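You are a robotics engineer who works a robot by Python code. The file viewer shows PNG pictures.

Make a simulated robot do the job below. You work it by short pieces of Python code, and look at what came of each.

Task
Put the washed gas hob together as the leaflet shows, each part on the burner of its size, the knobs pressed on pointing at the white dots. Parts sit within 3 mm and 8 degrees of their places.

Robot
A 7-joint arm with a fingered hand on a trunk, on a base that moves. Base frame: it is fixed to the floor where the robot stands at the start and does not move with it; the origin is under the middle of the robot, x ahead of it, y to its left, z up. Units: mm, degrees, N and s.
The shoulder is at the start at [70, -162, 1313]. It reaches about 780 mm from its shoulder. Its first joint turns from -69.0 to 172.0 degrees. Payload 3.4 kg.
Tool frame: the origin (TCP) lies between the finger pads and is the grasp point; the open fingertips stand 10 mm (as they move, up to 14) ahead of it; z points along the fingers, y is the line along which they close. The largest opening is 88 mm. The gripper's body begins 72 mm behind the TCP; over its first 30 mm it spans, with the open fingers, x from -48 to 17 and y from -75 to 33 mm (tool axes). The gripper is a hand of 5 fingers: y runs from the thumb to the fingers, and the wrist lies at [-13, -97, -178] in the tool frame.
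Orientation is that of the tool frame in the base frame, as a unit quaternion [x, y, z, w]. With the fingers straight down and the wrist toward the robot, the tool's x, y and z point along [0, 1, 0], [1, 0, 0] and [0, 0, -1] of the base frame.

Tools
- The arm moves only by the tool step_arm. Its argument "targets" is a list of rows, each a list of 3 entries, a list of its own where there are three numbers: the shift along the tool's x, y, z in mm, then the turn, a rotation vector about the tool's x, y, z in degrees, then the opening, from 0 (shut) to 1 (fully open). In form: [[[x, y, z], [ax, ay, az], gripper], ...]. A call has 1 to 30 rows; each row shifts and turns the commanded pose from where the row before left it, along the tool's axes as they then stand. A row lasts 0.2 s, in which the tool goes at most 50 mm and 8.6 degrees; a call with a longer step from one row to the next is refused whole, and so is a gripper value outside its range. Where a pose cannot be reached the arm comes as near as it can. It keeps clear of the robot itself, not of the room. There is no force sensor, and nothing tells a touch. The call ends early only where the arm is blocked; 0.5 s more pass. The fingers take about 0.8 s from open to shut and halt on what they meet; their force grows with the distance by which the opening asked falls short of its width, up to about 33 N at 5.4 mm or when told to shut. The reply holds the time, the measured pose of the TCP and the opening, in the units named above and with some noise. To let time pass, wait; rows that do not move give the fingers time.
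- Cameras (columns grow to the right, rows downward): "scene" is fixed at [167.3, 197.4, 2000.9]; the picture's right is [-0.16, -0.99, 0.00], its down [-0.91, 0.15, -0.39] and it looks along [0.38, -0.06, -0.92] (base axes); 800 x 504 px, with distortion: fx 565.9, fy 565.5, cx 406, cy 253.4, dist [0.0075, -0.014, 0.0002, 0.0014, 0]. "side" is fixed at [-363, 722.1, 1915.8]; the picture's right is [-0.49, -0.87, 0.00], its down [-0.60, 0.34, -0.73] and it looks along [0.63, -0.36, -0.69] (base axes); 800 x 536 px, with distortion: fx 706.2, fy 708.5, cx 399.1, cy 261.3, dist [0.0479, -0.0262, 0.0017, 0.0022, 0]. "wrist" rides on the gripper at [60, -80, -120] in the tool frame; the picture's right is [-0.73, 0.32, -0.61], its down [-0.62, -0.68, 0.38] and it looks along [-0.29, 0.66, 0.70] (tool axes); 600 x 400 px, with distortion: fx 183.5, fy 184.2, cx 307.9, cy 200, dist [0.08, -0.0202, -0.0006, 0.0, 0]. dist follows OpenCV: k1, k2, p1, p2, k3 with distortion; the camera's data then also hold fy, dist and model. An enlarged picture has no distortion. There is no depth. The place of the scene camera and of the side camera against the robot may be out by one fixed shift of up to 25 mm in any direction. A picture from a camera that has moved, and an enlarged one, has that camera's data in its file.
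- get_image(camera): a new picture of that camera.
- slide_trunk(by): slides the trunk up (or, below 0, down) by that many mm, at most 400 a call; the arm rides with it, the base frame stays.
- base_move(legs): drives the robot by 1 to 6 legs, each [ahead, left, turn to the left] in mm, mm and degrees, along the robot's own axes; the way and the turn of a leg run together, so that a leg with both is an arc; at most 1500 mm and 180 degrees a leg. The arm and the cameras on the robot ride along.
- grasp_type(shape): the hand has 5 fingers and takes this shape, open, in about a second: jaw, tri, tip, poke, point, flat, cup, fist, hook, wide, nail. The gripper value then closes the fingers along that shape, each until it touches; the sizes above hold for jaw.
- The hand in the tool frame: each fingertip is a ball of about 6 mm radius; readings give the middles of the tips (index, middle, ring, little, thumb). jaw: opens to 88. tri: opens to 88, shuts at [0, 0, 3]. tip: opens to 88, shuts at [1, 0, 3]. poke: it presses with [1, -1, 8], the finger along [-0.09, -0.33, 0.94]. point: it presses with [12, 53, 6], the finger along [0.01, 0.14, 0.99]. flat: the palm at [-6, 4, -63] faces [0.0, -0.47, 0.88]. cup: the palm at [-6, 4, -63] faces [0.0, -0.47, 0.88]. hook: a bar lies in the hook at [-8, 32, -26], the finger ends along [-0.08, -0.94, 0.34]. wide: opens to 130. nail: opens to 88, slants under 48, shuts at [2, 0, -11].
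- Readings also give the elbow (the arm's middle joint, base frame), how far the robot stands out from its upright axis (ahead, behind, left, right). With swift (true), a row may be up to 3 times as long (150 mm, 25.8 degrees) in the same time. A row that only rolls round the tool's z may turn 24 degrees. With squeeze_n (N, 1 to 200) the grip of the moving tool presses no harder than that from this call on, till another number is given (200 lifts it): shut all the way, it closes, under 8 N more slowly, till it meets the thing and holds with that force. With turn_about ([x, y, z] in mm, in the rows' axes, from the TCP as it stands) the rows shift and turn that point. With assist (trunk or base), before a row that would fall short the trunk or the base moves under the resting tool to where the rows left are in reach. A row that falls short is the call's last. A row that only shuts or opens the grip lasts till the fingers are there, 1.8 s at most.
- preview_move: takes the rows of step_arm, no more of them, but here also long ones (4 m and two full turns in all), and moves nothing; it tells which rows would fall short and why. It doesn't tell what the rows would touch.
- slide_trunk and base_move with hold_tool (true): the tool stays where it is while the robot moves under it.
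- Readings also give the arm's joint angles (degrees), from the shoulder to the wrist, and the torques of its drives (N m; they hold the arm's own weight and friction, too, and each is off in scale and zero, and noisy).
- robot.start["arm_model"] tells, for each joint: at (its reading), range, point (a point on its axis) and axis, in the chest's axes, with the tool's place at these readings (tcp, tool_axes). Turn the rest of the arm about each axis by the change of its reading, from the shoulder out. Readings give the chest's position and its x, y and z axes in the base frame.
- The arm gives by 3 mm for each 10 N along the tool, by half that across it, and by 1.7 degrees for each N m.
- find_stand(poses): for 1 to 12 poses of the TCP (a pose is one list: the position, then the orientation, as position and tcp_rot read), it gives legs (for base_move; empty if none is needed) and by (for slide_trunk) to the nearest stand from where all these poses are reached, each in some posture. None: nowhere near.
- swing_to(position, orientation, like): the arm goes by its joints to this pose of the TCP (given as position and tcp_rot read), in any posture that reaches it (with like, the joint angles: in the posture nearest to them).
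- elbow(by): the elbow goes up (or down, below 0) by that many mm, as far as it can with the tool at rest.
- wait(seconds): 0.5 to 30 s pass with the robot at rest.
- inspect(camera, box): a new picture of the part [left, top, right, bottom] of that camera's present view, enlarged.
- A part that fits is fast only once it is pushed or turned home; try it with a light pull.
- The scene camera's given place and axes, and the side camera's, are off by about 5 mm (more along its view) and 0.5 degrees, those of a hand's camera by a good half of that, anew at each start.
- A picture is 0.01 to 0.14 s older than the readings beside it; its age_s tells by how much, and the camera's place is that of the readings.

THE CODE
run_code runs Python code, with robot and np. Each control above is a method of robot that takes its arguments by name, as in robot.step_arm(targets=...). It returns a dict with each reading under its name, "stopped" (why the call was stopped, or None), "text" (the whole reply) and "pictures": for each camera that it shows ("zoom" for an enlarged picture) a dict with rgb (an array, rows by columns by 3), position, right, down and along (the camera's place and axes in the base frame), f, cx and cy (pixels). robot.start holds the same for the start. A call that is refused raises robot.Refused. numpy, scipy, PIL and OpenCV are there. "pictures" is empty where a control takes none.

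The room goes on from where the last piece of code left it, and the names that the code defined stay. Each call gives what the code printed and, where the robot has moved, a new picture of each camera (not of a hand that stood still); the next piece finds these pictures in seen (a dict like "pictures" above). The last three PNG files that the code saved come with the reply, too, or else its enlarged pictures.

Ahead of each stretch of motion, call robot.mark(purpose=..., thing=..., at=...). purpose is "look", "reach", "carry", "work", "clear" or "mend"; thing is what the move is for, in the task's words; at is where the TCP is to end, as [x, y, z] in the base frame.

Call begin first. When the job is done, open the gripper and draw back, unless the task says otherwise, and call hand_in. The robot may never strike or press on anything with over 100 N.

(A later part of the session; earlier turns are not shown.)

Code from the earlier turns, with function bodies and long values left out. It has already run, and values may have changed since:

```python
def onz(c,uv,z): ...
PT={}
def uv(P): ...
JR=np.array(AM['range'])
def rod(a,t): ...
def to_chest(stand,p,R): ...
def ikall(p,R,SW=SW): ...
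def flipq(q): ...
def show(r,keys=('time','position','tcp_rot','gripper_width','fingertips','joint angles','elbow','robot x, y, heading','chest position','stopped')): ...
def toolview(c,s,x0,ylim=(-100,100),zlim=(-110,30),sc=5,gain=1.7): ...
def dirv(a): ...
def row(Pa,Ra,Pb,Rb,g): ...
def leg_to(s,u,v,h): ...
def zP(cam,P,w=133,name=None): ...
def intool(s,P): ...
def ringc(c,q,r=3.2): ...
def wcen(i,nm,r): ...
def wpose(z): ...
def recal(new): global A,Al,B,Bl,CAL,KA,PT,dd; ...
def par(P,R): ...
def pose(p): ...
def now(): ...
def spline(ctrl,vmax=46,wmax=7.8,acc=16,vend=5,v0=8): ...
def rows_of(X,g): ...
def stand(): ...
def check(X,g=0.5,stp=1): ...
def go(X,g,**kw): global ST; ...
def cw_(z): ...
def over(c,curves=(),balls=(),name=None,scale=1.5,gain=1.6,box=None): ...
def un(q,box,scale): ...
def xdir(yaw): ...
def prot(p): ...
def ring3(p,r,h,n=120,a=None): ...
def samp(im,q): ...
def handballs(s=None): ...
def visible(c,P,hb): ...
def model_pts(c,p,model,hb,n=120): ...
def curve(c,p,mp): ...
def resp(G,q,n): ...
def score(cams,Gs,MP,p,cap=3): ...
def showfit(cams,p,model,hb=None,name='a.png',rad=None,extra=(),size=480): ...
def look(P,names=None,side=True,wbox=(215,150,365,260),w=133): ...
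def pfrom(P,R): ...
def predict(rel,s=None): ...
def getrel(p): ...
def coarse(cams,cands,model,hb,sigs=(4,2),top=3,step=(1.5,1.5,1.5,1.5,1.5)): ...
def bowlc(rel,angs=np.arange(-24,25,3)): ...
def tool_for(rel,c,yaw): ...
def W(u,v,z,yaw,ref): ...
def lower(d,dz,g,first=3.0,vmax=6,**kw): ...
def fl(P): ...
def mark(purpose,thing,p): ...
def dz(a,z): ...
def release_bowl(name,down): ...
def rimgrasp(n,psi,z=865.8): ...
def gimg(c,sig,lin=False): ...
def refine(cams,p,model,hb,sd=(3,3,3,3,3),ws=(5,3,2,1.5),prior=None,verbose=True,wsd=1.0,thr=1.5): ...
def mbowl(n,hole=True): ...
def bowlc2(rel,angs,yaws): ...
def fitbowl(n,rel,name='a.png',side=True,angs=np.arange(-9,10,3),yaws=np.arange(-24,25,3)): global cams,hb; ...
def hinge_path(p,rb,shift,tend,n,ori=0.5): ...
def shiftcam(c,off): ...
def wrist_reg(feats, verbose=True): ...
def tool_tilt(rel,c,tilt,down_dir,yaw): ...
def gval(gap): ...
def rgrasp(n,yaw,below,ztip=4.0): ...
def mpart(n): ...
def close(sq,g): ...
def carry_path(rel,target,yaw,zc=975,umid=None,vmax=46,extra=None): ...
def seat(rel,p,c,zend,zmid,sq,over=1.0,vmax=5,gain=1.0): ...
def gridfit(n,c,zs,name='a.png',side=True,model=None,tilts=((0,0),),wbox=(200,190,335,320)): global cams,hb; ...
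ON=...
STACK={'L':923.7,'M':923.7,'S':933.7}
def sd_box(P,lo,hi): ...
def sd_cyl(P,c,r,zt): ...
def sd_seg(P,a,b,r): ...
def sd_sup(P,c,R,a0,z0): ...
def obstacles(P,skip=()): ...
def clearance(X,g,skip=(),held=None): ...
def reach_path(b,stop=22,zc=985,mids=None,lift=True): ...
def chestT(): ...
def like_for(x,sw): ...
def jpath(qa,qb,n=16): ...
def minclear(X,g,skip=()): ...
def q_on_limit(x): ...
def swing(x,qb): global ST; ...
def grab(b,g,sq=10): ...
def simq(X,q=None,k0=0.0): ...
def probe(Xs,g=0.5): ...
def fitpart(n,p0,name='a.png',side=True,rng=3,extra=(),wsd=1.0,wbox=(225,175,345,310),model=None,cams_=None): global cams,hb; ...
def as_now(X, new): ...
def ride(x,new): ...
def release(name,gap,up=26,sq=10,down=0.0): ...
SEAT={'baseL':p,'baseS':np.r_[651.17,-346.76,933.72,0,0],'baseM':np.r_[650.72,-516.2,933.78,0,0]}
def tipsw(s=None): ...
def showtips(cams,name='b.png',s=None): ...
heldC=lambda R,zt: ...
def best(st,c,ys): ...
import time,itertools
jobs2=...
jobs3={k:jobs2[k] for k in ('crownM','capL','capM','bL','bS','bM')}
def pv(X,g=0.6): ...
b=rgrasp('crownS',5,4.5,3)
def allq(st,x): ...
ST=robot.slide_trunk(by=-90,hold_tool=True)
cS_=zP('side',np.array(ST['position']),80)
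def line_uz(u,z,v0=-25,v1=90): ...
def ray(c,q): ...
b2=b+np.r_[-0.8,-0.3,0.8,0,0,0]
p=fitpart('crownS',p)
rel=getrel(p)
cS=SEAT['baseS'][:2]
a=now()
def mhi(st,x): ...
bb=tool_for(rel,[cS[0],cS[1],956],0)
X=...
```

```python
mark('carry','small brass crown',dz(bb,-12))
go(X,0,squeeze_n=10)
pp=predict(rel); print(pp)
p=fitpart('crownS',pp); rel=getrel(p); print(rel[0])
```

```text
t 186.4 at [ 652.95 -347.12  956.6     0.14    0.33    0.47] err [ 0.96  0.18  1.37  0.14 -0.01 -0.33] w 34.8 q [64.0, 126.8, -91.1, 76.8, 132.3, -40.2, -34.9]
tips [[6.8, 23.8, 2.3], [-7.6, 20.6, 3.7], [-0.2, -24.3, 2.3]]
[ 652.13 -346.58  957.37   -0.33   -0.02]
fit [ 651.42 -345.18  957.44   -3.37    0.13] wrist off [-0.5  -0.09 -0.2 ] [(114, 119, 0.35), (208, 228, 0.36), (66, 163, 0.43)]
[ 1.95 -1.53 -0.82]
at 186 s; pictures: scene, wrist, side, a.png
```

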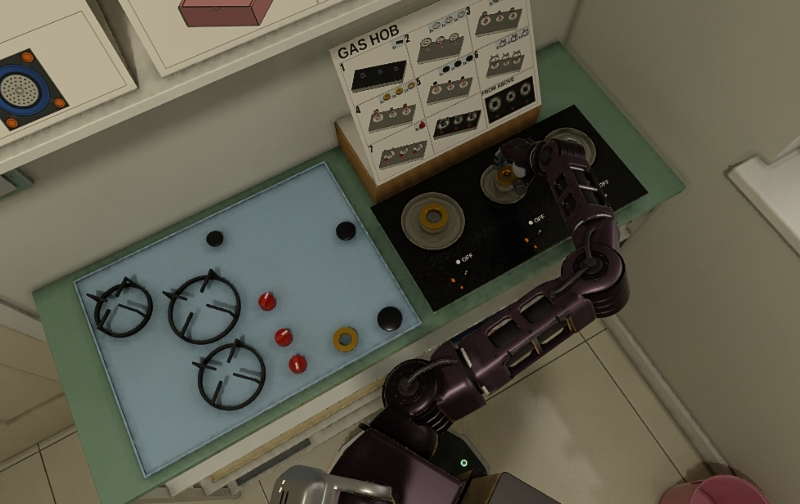

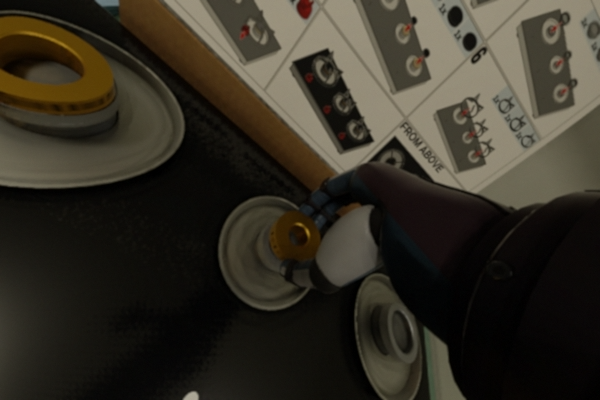

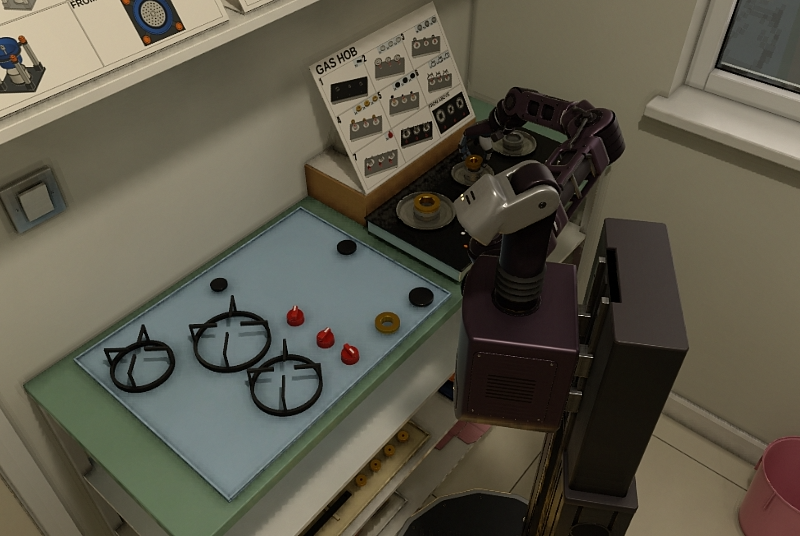

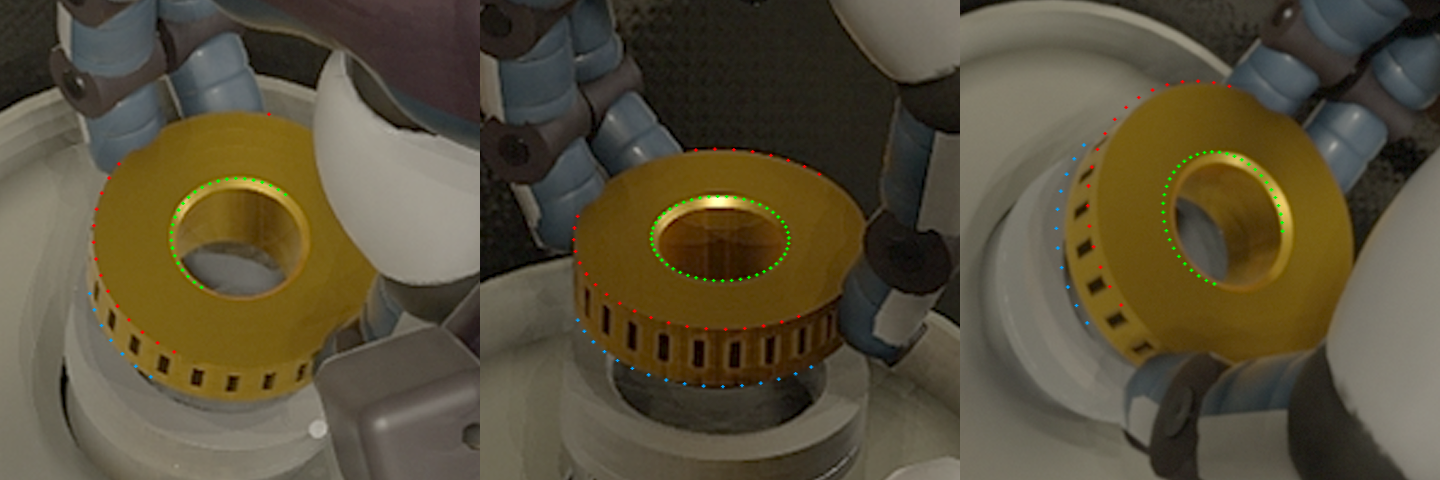

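```python
seat(rel,p,cS,943.7,951.5,10,over=0.3)
pp=predict(rel); print(pp)
p=fitpart('crownS',pp)
```

```text
corr [-0.25 -1.52 -6.05  0.   -0.14  3.37]
t 187.4 at [ 652.07 -349.46  943.8     0.08    0.1     3.97] err [-0.63 -0.82  1.35 -0.06 -0.09  0.13] w 34.6 q [68.7, 125.0, -94.1, 72.6, 134.8, -43.3, -37.8]
tips [[6.8, 23.8, 2.3], [-7.7, 20.3, 3.1], [-0.8, -24.2, 1.8]]
[-3.02, 4.57, 3.38, -0.97, -0.05, 0.01, 0.07]
[ 650.54 -347.58  944.75    0.13   -0.09]
fit [ 651.04 -347.25  945.97    0.64    0.19] wrist off [-0.53  0.31  0.37] [(158, 160, 0.35), (211, 229, 0.3), (91, 173, 0.56)]
at 187 s; pictures: scene, wrist, side, a.png
```

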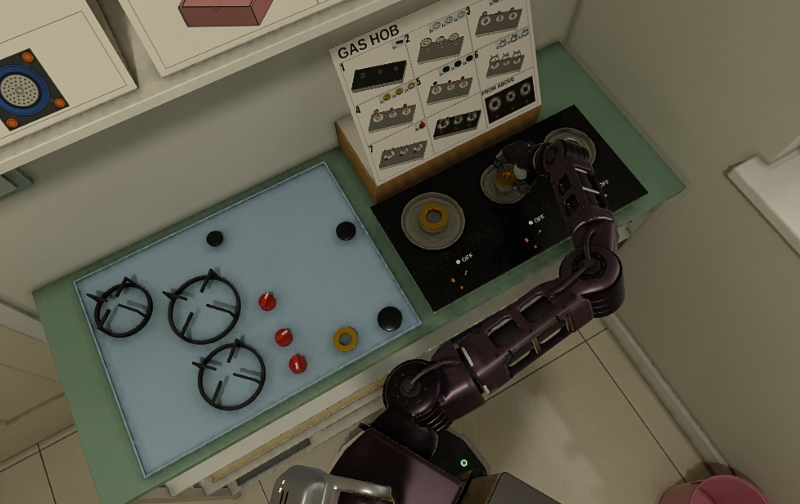

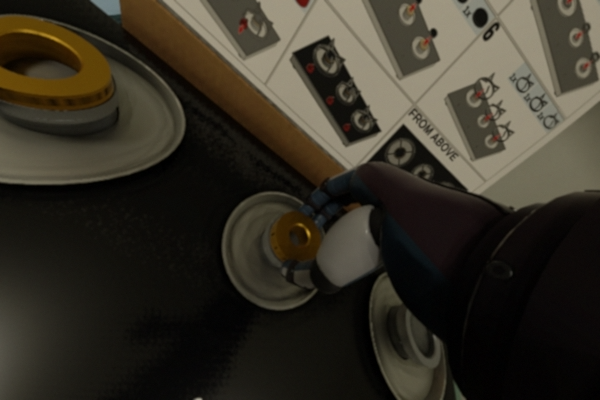

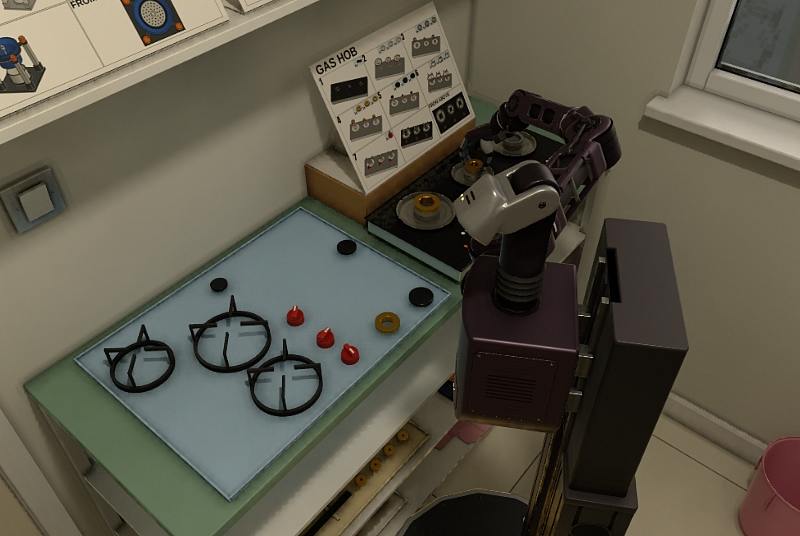

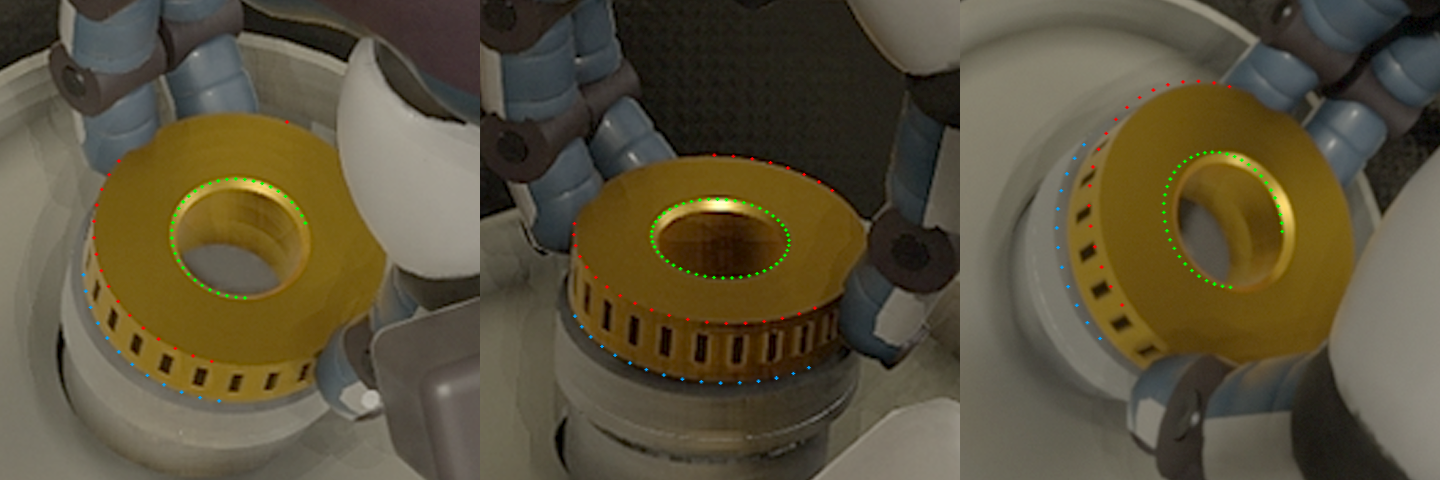

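```python
release('small brass crown',52,up=20,sq=10,down=2.6)
p=fitpart('crownS',np.r_[p[:2],943.7,0,0]); SEAT['crownS']=p; ON['crownS']=False; STACK['S']=943.7
def mlo(st,x,j2max=85):
    pc,Rc=to_chest(st,*pose(x)); o=ikall(pc,Rc,np.radians(np.arange(20,135,5.)))
    if o is None: return (-99,None)
    q=flipq(o[0]); m=np.minimum(q-JR[:,0],JR[:,1]-q); m[:,3]=np.minimum(q[:,3]-20,m[:,3]); m=m.min(1)
    i=m.argmax(); return int(m[i]),np.round(q[i]).astype(int).tolist()
def best2(st,c,ys):
    m=[(mlo(st,np.r_[c,y,0,0]),y) for y in ys]; m=max(m,key=lambda t:t[0][0]); return (m[0][0],m[1],m[0][1][1] if m[0][1] else None)
jobs3['bM']=(jobs2['bM'][0],range(-30,31,10)); jobs3['bS']=(jobs2['bS'][0],range(-15,46,15)); jobs3['capM']=(jobs2['capM'][0],range(10,71,20))
for u in (110,150,180):
  for v in (-30,20):
    for h in (0,8):
      st=(u,v,h,1223); print(st,{k:best2(st,*x) for k,x in jobs3.items()})
```

```text
t 189.5 at [ 651.49 -350.74  962.1     0.08    0.35    3.94] err  w 51.2 q [65.8, 125.9, -91.0, 72.8, 135.5, -44.9, -37.2]
tips [[8.1, 31.7, 2.3], [-6.4, 31.5, 4.5], [0.4, -33.0, 1.3]]
fit [ 650.96 -346.4   943.97   -0.38    0.08] wrist off [-0.18 -0.5   1.54] [(177, 194, 0.3), (256, 289, 0.3), (213, 240, 0.47)]
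(110, -30, 0, 1223) {'crownM': (36, 70, 14), 'capL': (43, 90, 29), 'capM': (32, 30, 10), 'bL': (43, 40, 50), 'bS': (42, 15, 68), 'bM': (44, -10, 71)}
(110, -30, 8, 1223) {'crownM': (43, 100, 21), 'capL': (41, 100, 39), 'capM': (44, 30, 23), 'bL': (43, 50, 62), 'bS': (43, 15, 80), 'bM': (45, -10, 83)}
(110, 20, 0, 1223) {'crownM': (42, 80, 22), 'capL': (41, 90, 38), 'capM': (38, 10, 16), 'bL': (43, 40, 56), 'bS': (43, 15, 70), 'bM': (41, -30, 69)}
(110, 20, 8, 1223) {'crownM': (43, 90, 31), 'capL': (39, 100, 46), 'capM': (45, 30, 31), 'bL': (43, 40, 68), 'bS': (43, 15, 82), 'bM': (41, -30, 81)}
(150, -30, 0, 1223) {'crownM': (37, 80, 14), 'capL': (38, 100, 30), 'capM': (40, 50, 17), 'bL': (42, 60, 54), 'bS': (43, 30, 74), 'bM': (45, 0, 78)}
(150, -30, 8, 1223) {'crownM': (41, 100, 22), 'capL': (33, 100, 42), 'capM': (47, 50, 29), 'bL': (39, 70, 64), 'bS': (43, 30, 85), 'bM': (49, -10, 92)}
(150, 20, 0, 1223) {'crownM': (41, 100, 21), 'capL': (35, 100, 39), 'capM': (46, 50, 24), 'bL': (42, 50, 61), 'bS': (43, 15, 77), 'bM': (45, -10, 77)}
(150, 20, 8, 1223) {'crownM': (38, 100, 32), 'capL': (30, 100, 50), 'capM': (47, 50, 36), 'bL': (40, 60, 72), 'bS': (43, 15, 87), 'bM': (45, -20, 88)}
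(180, -30, 0, 1223) {'crownM': (37, 90, 15), 'capL': (31, 100, 33), 'capM': (44, 50, 21), 'bL': (40, 70, 56), 'bS': (41, 30, 79), 'bM': (45, 0, 84)}
(180, -30, 8, 1223) {'crownM': (37, 100, 23), 'capL': (26, 100, 43), 'capM': (46, 50, 33), 'bL': (35, 70, 69), 'bS': (38, 30, 83), 'bM': (50, -10, 97)}
(180, 20, 0, 1223) {'crownM': (37, 100, 23), 'capL': (29, 100, 42), 'capM': (47, 50, 28), 'bL': (39, 60, 64), 'bS': (42, 15, 82), 'bM': (46, -10, 83)}
(180, 20, 8, 1223) {'crownM': (31, 100, 33), 'capL': (24, 100, 51), 'capM': (46, 50, 40), 'bL': (36, 70, 74), 'bS': (47, 30, 94), 'bM': (52, -10, 94)}
at 190 s; pictures: scene, wrist, side, a.png
```

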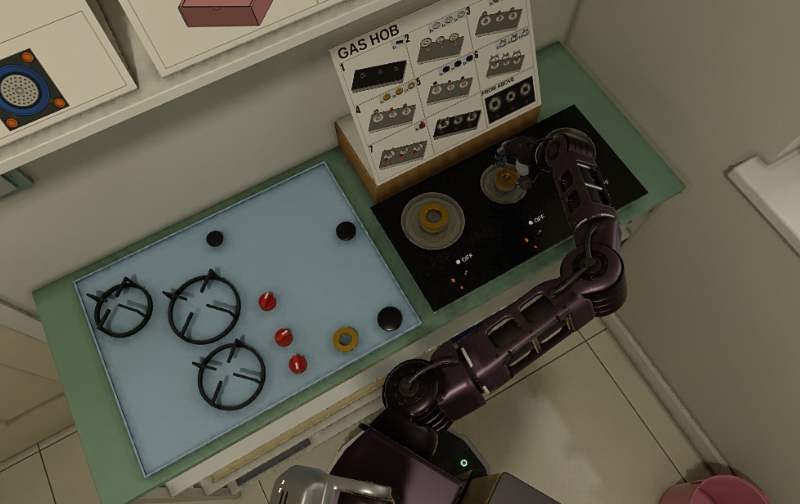

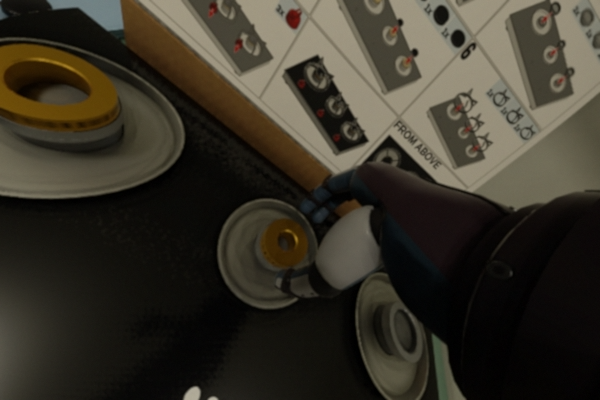

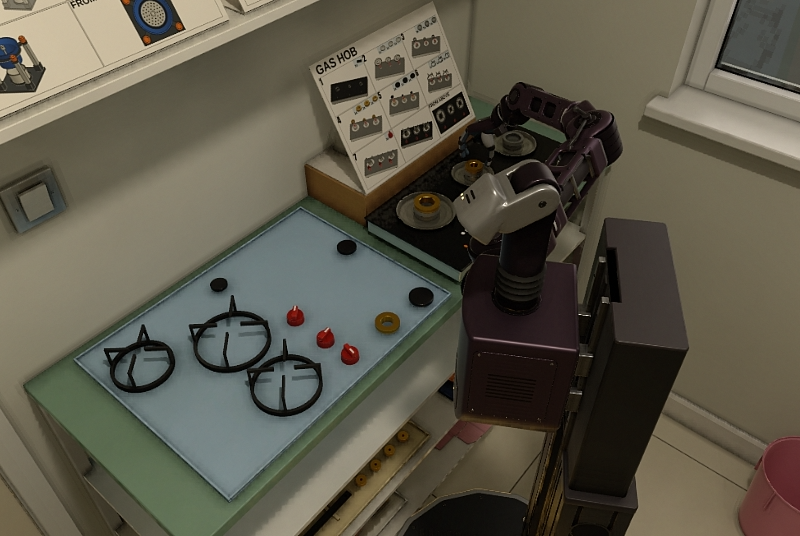

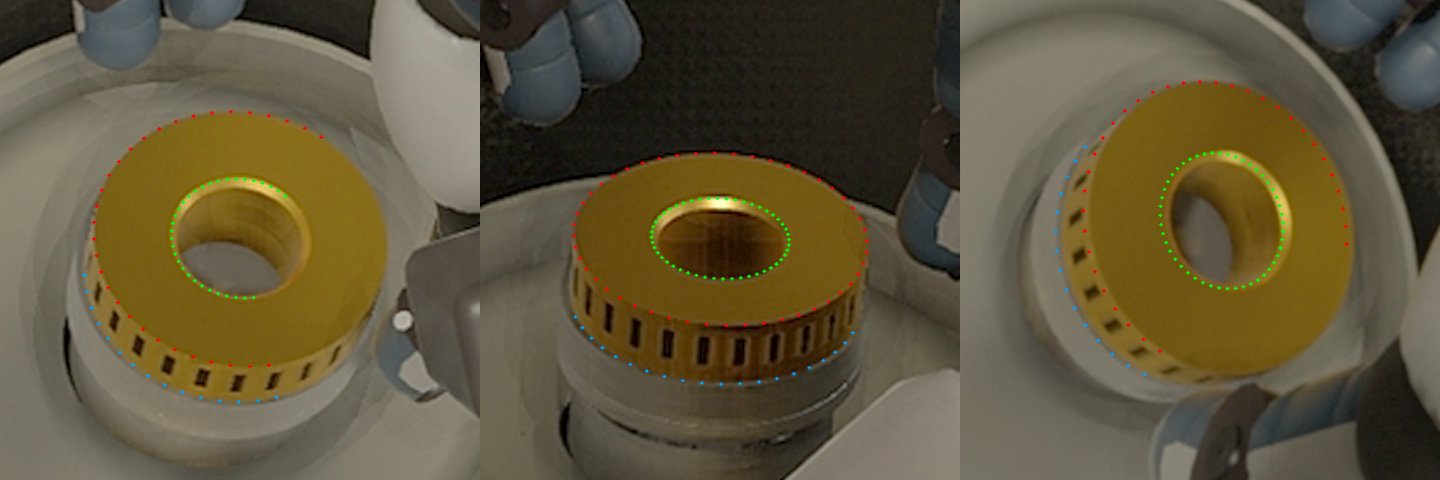

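```python
def jpath2(qa,qb,dzc=0,n=16):
    X,E=jpath(qa,qb,n); X[:,2]+=dzc; E[:,2]+=dzc; return X,E
qa=np.array(ST['joint angles'])
for tgt in ([545,100,965,85,0,0],[560,90,975,80,-10,0],[545,100,965,95,-8,0]):
  for sw in (70,85,100):
    x=np.array(tgt,float); qb=like_for(dz(x,-87),sw)
    Xj,E=jpath2(qa,qb,87); print(tgt,sw,np.round(qb),'marg',round(np.minimum(qb-JR[:,0],JR[:,1]-qb).min()),minclear(Xj,0.6),'umax',Xj[:,0].max().round(),'zmin',Xj[:,2].min().round())
x=np.array([545,100,965,85,0,0.]); qb=like_for(dz(x,-87),85); Xj,E=jpath2(qa,qb,87); print(np.round(np.c_[Xj,E]))
```

```text
[545, 100, 965, 85, 0, 0] 70 [-36.  57.  34. 141.  84. -72. -26.] marg 3 (42, 'leaflet') umax 724.0 zmin 957.0
[545, 100, 965, 85, 0, 0] 85 [-53.  68.  41. 141.  85. -58. -24.] marg 3 (41, 'leaflet') umax 730.0 zmin 950.0
[545, 100, 965, 85, 0, 0] 100 [-86.  76.  66. 141.  87. -43. -23.] marg -20 (35, 'leaflet') umax 743.0 zmin 941.0
[560, 90, 975, 80, -10, 0] 70 [-44.  52.  43. 137.  92. -65. -35.] marg 7 (32, 'leaflet') umax 738.0 zmin 964.0
[560, 90, 975, 80, -10, 0] 85 [-60.  61.  49. 137.  95. -50. -36.] marg 6 (30, 'leaflet') umax 743.0 zmin 952.0
[560, 90, 975, 80, -10, 0] 100 [-85.  68.  64. 137. 101. -35. -39.] marg -19 (25, 'leaflet') umax 751.0 zmin 941.0
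[545, 100, 965, 95, -8, 0] 70 [-37.  55.  35. 134.  97. -71. -45.] marg 10 (39, 'leaflet') umax 731.0 zmin 960.0
[545, 100, 965, 95, -8, 0] 85 [-53.  65.  41. 134. 101. -56. -48.] marg 10 (38, 'leaflet') umax 736.0 zmin 952.0
[545, 100, 965, 95, -8, 0] 100 [-82.  74.  60. 134. 108. -42. -53.] marg -16 (34, 'leaflet') umax 746.0 zmin 944.0
[[ 648. -347. 1049.    0.    0.    4.  334. -240. 1285.]
 [ 683. -299. 1058.   10.    3.    1.  361. -234. 1298.]
 [ 708. -247. 1056.   19.    5.   -0.  388. -227. 1305.]
 [ 724. -194. 1048.   29.    8.   -1.  414. -220. 1306.]
 [ 730. -141. 1034.   38.   11.   -0.  438. -212. 1302.]
 [ 727.  -90. 1017.   47.   12.    1.  459. -204. 1294.]
 [ 717.  -44. 1000.   55.   13.    3.  476. -198. 1281.]
 [ 700.   -3.  984.   63.   13.    5.  489. -193. 1266.]
 [ 680.   33.  970.   70.   12.    7.  498. -189. 1248.]
 [ 658.   62.  960.   75.   10.    8.  503. -187. 1229.]
 [ 636.   85.  954.   80.    8.    9.  502. -188. 1210.]
 [ 614.  102.  950.   83.    6.    9.  497. -190. 1191.]
 [ 595.  112.  950.   85.    4.    8.  487. -194. 1175.]
 [ 579.  117.  951.   86.    2.    7.  473. -200. 1161.]
 [ 565.  117.  955.   87.    0.    5.  456. -206. 1150.]
 [ 554.  111.  959.   86.   -0.    3.  436. -214. 1144.]
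 [ 545.  100.  965.   85.    0.   -0.  413. -222. 1143.]]
at 190 s; pictures: none, as the robot has not moved
```

```python
bM_=rgrasp('crownM',80,4.5,3)
mark('reach','medium brass crown',bM_)
ST=robot.slide_trunk(by=88); print(ST['stopped'],ST['time'],now(),stand(),ST['joint angles'])
qa=np.array(ST['joint angles'])
for tgt in ([610,75,985,72,-5,0],[630,70,990,65,-8,0],[600,90,980,80,-8,0]):
  for sw in (60,72,85):
    x=np.array(tgt,float); qb=like_for(x,sw)
    Xj,E=jpath(qa,qb); print(tgt,sw,np.round(qb),'marg',round(np.minimum(qb-JR[:,0],JR[:,1]-qb).min()),minclear(Xj,0.6),'umax',Xj[:,0].max().round(),'zmin',Xj[:,2].min().round())
```

```text
None 191.1 [ 652.75 -349.93 1048.6     0.08    0.26    4.  ] (np.float64(180.32671647611335), np.float64(163.85629473701474), np.float64(30.845934234164766), np.float64(1220.6)) [65.4, 125.8, -90.8, 72.7, 136.0, -44.9, -37.5]
[610, 75, 985, 72, -5, 0] 60 [-29.  52.  40. 131.  85. -76. -25.] marg 5 (35, 'leaflet') umax 740.0 zmin 985.0
[610, 75, 985, 72, -5, 0] 72 [-41.  60.  43. 131.  88. -64. -24.] marg 13 (33, 'leaflet') umax 743.0 zmin 977.0
[610, 75, 985, 72, -5, 0] 85 [-59.  67.  52. 131.  92. -52. -25.] marg 7 (31, 'leaflet') umax 750.0 zmin 968.0
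[630, 70, 990, 65, -8, 0] 60 [-30.  52.  41. 130.  83. -72. -21.] marg 9 (30, 'leaflet') umax 746.0 zmin 988.0
[630, 70, 990, 65, -8, 0] 72 [-42.  59.  45. 130.  86. -60. -20.] marg 14 (29, 'leaflet') umax 750.0 zmin 979.0
[630, 70, 990, 65, -8, 0] 85 [-60.  67.  54. 130.  90. -48. -20.] marg 6 (26, 'leaflet') umax 757.0 zmin 970.0
[600, 90, 980, 80, -8, 0] 60 [-27.  52.  37. 130.  90. -75. -33.] marg 6 (34, 'leaflet') umax 740.0 zmin 980.0
[600, 90, 980, 80, -8, 0] 72 [-38.  60.  39. 130.  93. -64. -34.] marg 14 (33, 'leaflet') umax 742.0 zmin 973.0
[600, 90, 980, 80, -8, 0] 85 [-55.  68.  47. 130.  98. -51. -35.] marg 11 (32, 'leaflet') umax 749.0 zmin 966.0
at 191 s; pictures: scene, wrist, side
```

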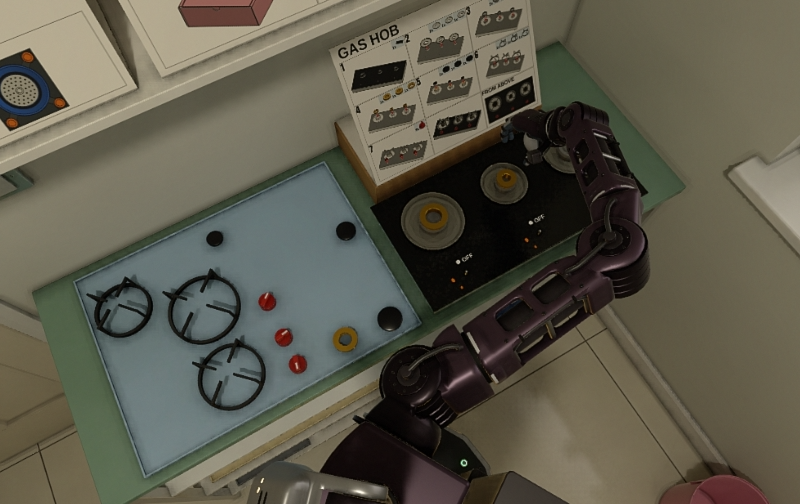

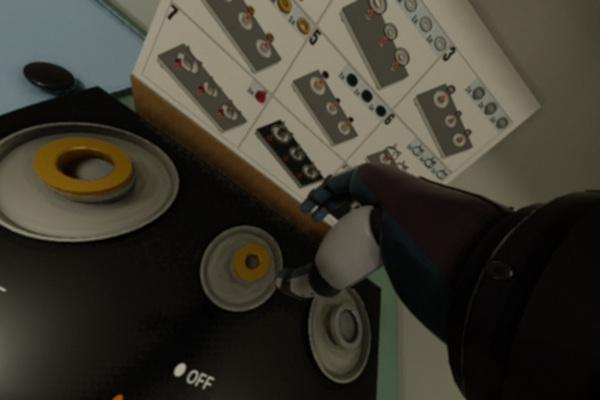

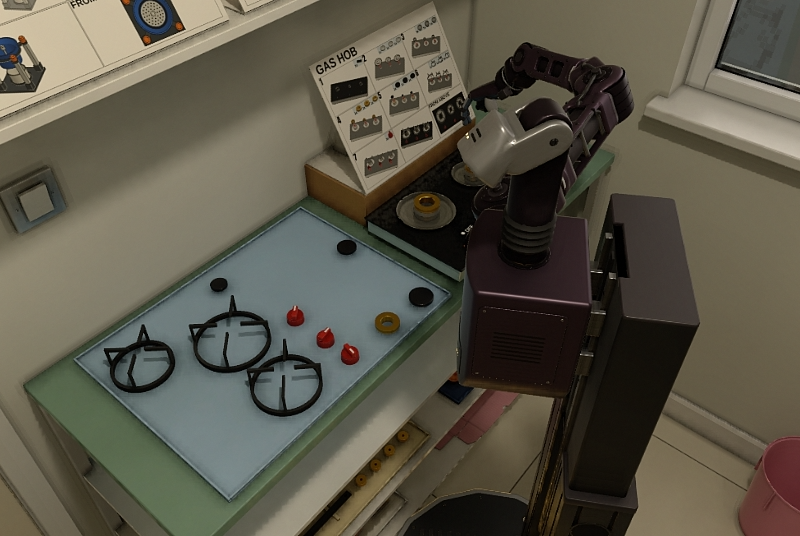

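```python
res=[]
for u,v,z,yw,pt,sw in itertools.product((570,600),(90,130),(975,1010),(80,95),(-5,5),(62,72,80)):
    x=np.array([u,v,z,yw,pt,0.]); qb=like_for(x,sw); m=np.minimum(qb-JR[:,0],JR[:,1]-qb).min()
    if m<7: continue
    Xj,E=jpath(qa,qb,10); res.append((minclear(Xj,0.6),round(m),x.tolist(),sw,np.round(qb).tolist(),Xj[:,2].min().round()))
res.sort(key=lambda r:-r[0][0])
for r in res[:10]: print(r)
```

```text
((55, 'leaflet'), 8, [570.0, 130.0, 1010.0, 95.0, 5.0, 0.0], 80, [-13.0, 78.0, 14.0, 136.0, 94.0, -69.0, -23.0], np.float64(1005.0))
((54, 'leaflet'), 12, [600.0, 130.0, 1010.0, 95.0, 5.0, 0.0], 80, [0.0, 79.0, 1.0, 129.0, 97.0, -69.0, -27.0], np.float64(1007.0))
((52, 'leaflet'), 9, [570.0, 90.0, 1010.0, 95.0, 5.0, 0.0], 80, [-43.0, 74.0, 45.0, 135.0, 99.0, -71.0, -32.0], np.float64(1004.0))
((51, 'leaflet'), 8, [570.0, 90.0, 1010.0, 95.0, -5.0, 0.0], 72, [-38.0, 65.0, 43.0, 132.0, 104.0, -73.0, -41.0], np.float64(1003.0))
((51, 'leaflet'), 10, [600.0, 130.0, 1010.0, 80.0, 5.0, 0.0], 80, [-12.0, 78.0, 13.0, 134.0, 87.0, -67.0, -9.0], np.float64(1004.0))
((50, 'leaflet'), 9, [600.0, 90.0, 1010.0, 95.0, 5.0, 0.0], 80, [-32.0, 77.0, 35.0, 128.0, 100.0, -72.0, -36.0], np.float64(1008.0))
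((49, 'leaflet'), 9, [570.0, 130.0, 975.0, 95.0, 5.0, 0.0], 80, [-14.0, 74.0, 8.0, 135.0, 88.0, -67.0, -25.0], np.float64(971.0))
((47, 'leaflet'), 12, [570.0, 90.0, 1010.0, 95.0, -5.0, 0.0], 80, [-51.0, 69.0, 51.0, 132.0, 107.0, -65.0, -43.0], np.float64(999.0))
((47, 'leaflet'), 10, [570.0, 130.0, 1010.0, 95.0, -5.0, 0.0], 72, [-24.0, 68.0, 27.0, 134.0, 99.0, -69.0, -32.0], np.float64(1002.0))
((47, 'leaflet'), 13, [600.0, 130.0, 975.0, 95.0, 5.0, 0.0], 80, [-3.0, 75.0, -1.0, 128.0, 91.0, -68.0, -29.0], np.float64(973.0))
at 191 s; pictures: none, as the robot has not moved
```

```python
x=np.array([595,128,990,92,4,0.]); qb=like_for(x,80); Xj,E=jpath(qa,qb); print(np.round(qb),minclear(Xj,0.6))
swing(x,qb); print(ST['time'])
lg=leg_to(ST,130,-20,0); print(lg)
print({k:ST[k] for k in ST if 'out' in k or 'stand' in k})
```

```text
[-10.  76.   8. 131.  92. -67. -26.] (48, 'leaflet')
None [18.8, 91.4, -30.2, 131.0, 97.4, -50.1, -26.0] [595.49 127.6  990.8   91.87   4.07   0.11] [ 504.81 -189.49 1221.3 ]
194.4
[-97.21741974929932, -165.5660044009539, -30.76167112791624]
{'stands out': [395.0, 261.0, 261.0, 539.0]}
at 194 s; pictures: scene, wrist, side
```

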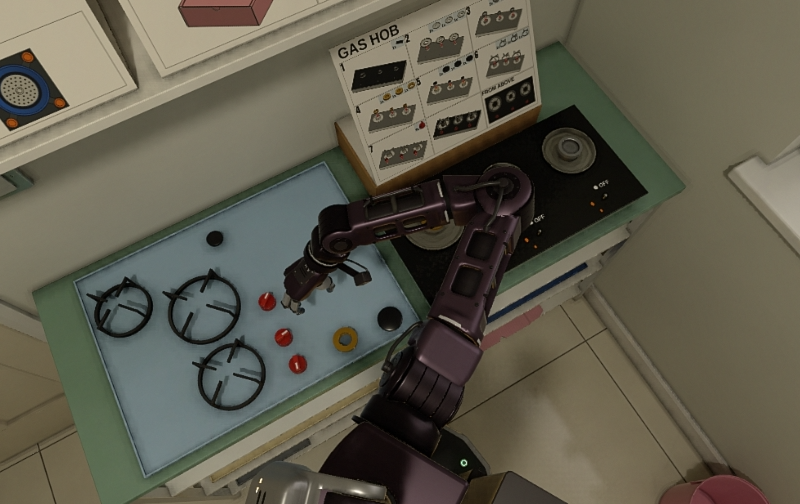

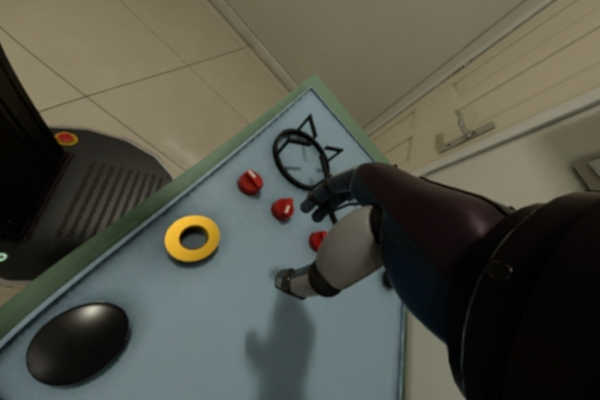

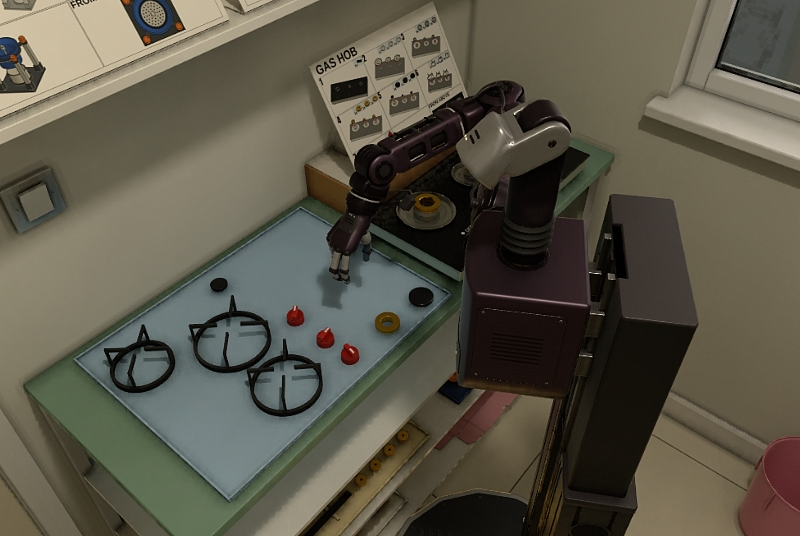

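```python
s0=np.array(stand()); s1=np.array([130,-20,0,s0[3]]); a=now()
bM_=rgrasp('crownM',85,4.5,3)
for n in (12,27):
    Xs=[as_now([a],s0+(s1-s0)*t)[0] for t in np.linspace(0,1,n)]+list(as_now([dz(bM_,60),bM_],s1))
    print(n,pv(np.array(Xs)))
```

```text
12 every row is in reach
27 every row is in reach
at 194 s; pictures: scene, wrist, side
```

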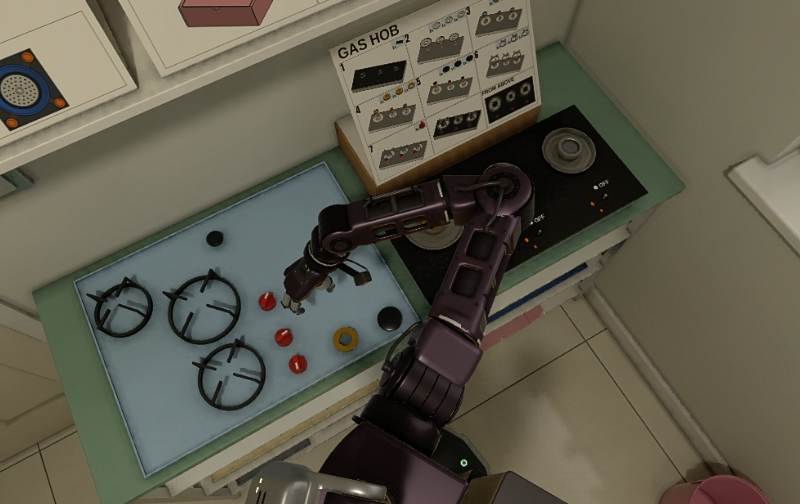

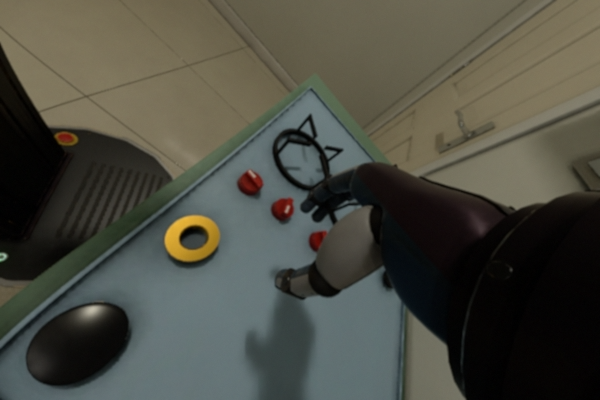

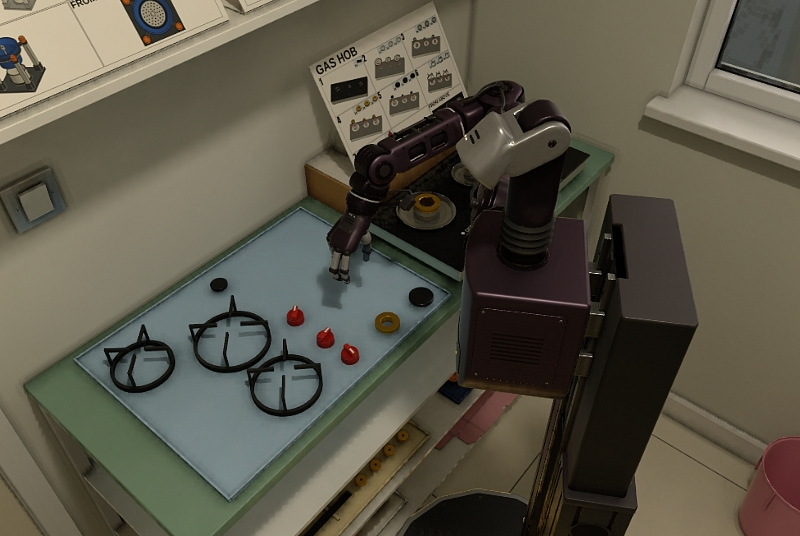

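```python
lg=leg_to(ST,130,-20,0)
ST=robot.base_move(legs=[lg],hold_tool=True); print(ST['stopped'],ST['time'],now(),stand(),ST['joint angles'])
a=now(); b=rgrasp('crownM',85,4.5,3)
X=spline([a,np.r_[(a[:2]*0.35+b[:2]*0.65),a[2]-28,(a[3:]+b[3:])/2],dz(b,45),dz(b,19)],vend=4)
g=gval(62); check(X,g); clearance(X,g,skip=('crownM',))
```

```text
None 199.3 [595.45 130.61 990.8   91.87   4.07   0.11] (np.float64(132.81941145548925), np.float64(-15.616783939641925), np.float64(0.26508116677291227), np.float64(1217.4)) [65.2, 4.1, -62.1, 82.0, 73.8, -79.5, -24.2]
rows 6 margins [25, 27, 30, 34, 37, 39, 40]
every row is in reach
clear []
at 199 s; pictures: scene, wrist, side
```

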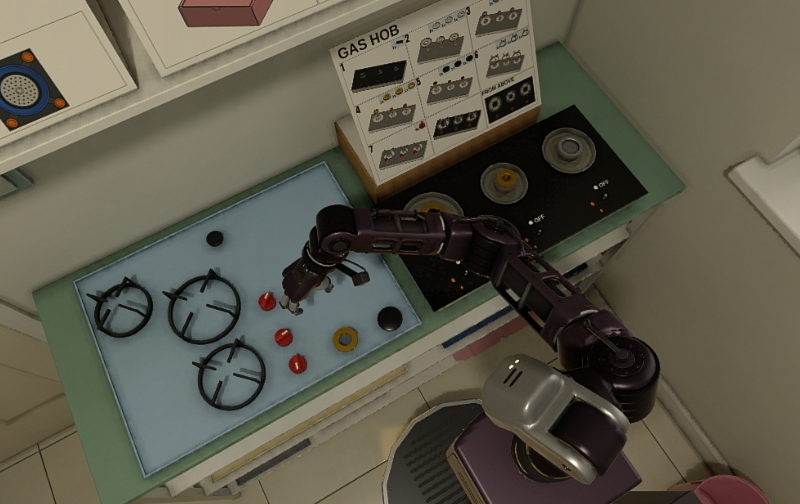

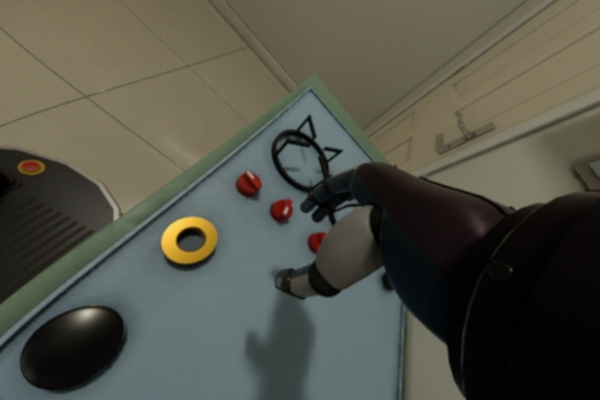

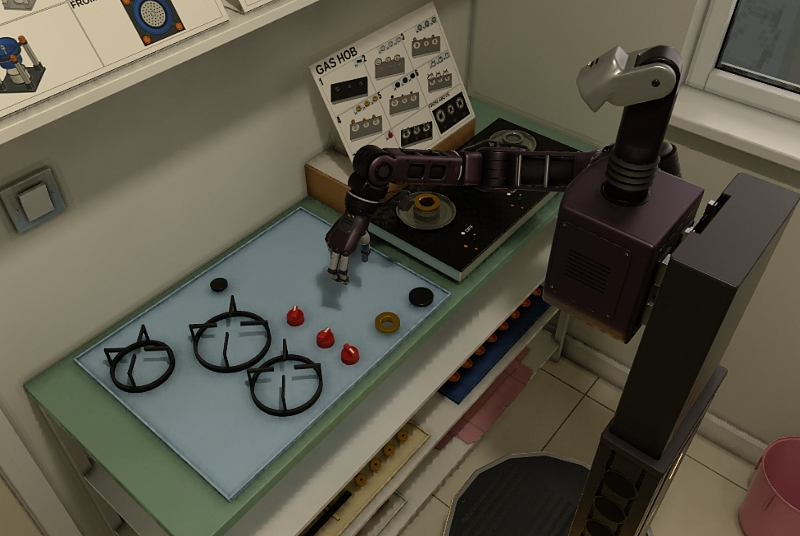

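```python
go(X,g); print(uv(ST['elbow']))
p0=np.r_[uv(PT['crownM']),0,0]
p=fitpart('crownM',p0); print(p, p0)
```

```text
t 201.8 at [529.35 110.3  887.6   84.99  -0.18  -0.37] err [-1.31 -0.19 -1.12 -0.01 -0.18 -0.37] w 59.2 q [55.8, 16.6, -78.2, 100.2, 62.1, -59.2, -7.5]
tips [[8.2, 36.1, 2.8], [-6.4, 36.5, 4.0], [-0.6, -36.0, 2.2]]
[ 458.36 -237.07 1053.8 ]
fit [531.65 110.47 871.45  -0.01  -0.51] wrist off [ 0.64 -1.5   1.07] [(115, 172, 0.39), (216, 234, 0.28), (158, 193, 0.3)]
[531.65 110.47 871.45  -0.01  -0.51] [531.65 110.4  871.22   0.     0.  ]
at 202 s; pictures: scene, wrist, side, a.png
```

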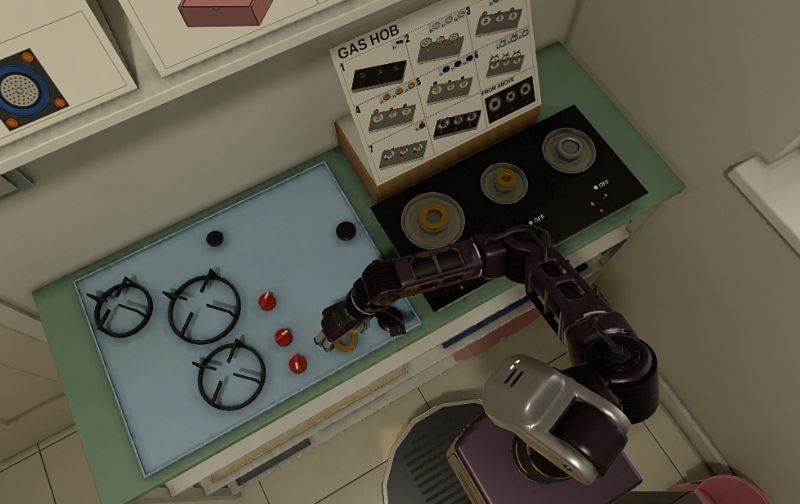

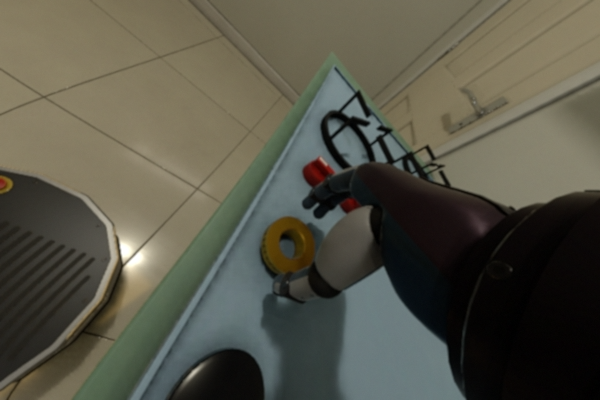

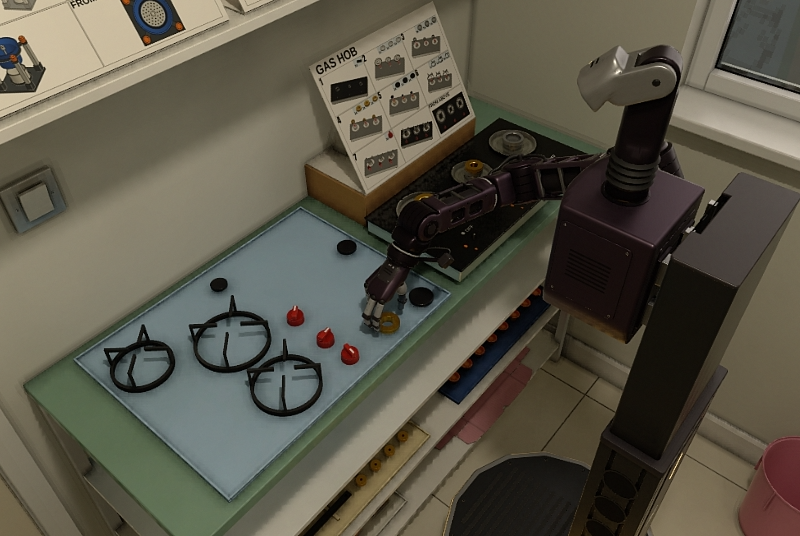

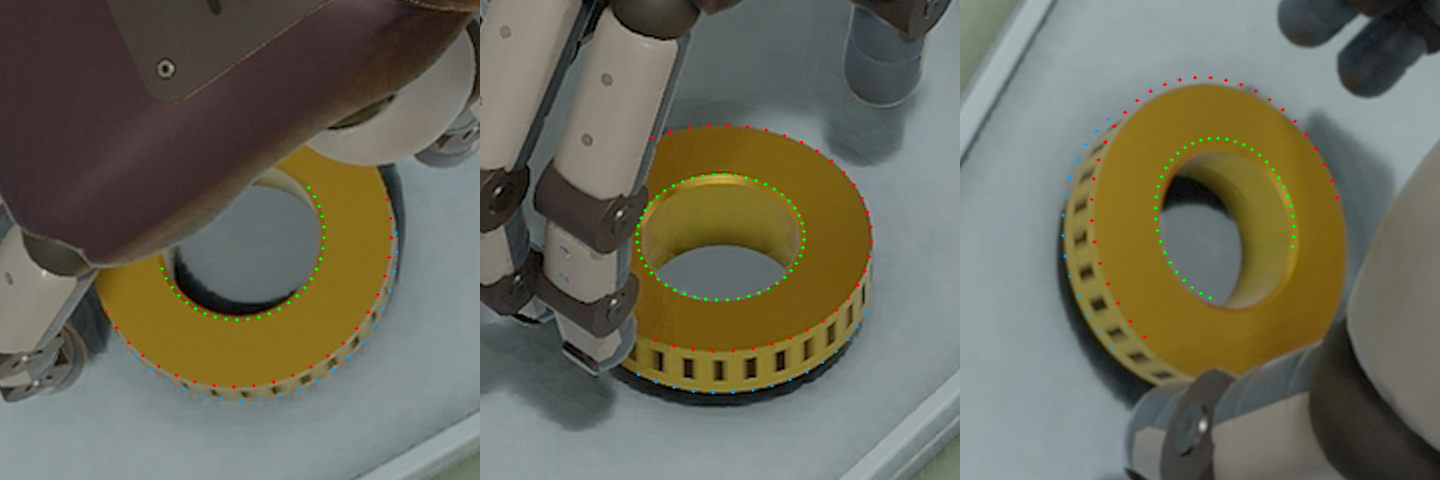

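```python
grab(b+np.r_[0.3,-0.6,0,0,0,0],gval(62),10)
p=fitpart('crownM',p); rel=getrel(p); print(rel[0])
cM=SEAT['baseM'][:2]; a=now()
bb=tool_for(rel,[cM[0],cM[1],955.5],0)
X=spline([a,dz(a,40),np.r_[a[0]+4,a[1]-10,975,a[3:]],np.r_[575,-100,1005,55,0,0],np.r_[625,-340,1005,20,0,0],np.r_[bb[0]-2,bb[1]+10,985,bb[3:]],bb],vmax=46,acc=14,v0=6,vend=4)
print(np.round(X)); check(X,0); clearance(X,gval(45),skip=('crownM','stackM'),held=heldC(25,rel[0][2]))
```

```text
t 204.3 at [530.88 109.83 869.5   85.12   0.07   0.36] err  w 43.4 q [54.3, 16.4, -78.8, 97.6, 62.3, -57.6, -9.7]
tips [[6.9, 28.0, 3.5], [-8.2, 27.6, 2.7], [-0.4, -28.0, 1.4]]
fit [531.44 109.3  871.56   0.11  -0.53] wrist off [-0.43 -0.21  1.38] [(101, 149, 0.3), (171, 186, 0.28), (140, 157, 0.34)]
[-0.59 -0.49 -2.06]
[[ 531.  110.  870.   85.    0.    0.]
 [ 531.  110.  882.   85.    0.    0.]
 [ 532.  107.  909.   85.    0.    0.]
 [ 536.   91.  945.   83.    0.    0.]
 [ 544.   54.  971.   78.    0.    0.]
 [ 552.   12.  984.   72.    0.    0.]
 [ 561.  -32.  993.   65.    0.    0.]
 [ 571.  -77.  998.   59.    0.    0.]
 [ 580. -122. 1001.   52.    0.    0.]
 [ 589. -166. 1003.   45.    0.    0.]
 [ 598. -211. 1004.   39.    0.    0.]
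 [ 607. -256. 1003.   33.    0.    0.]
 [ 615. -301. 1002.   26.    0.    0.]
 [ 623. -346. 1000.   20.    0.    0.]
 [ 631. -391.  996.   14.    0.    0.]
 [ 638. -435.  991.    9.    0.    1.]
 [ 644. -471.  983.    4.    0.    1.]
 [ 648. -497.  972.    2.    0.    1.]
 [ 650. -511.  961.    0.    0.    1.]
 [ 651. -516.  953.    0.    0.    1.]]
rows 19 margins [39, 40, 38, 35, 31, 26, 23, 22, 22, 23, 26, 30, 30, 31, 31, 32, 32, 33, 34, 35]
every row is in reach
clear []
at 204 s; pictures: scene, wrist, side, a.png
```

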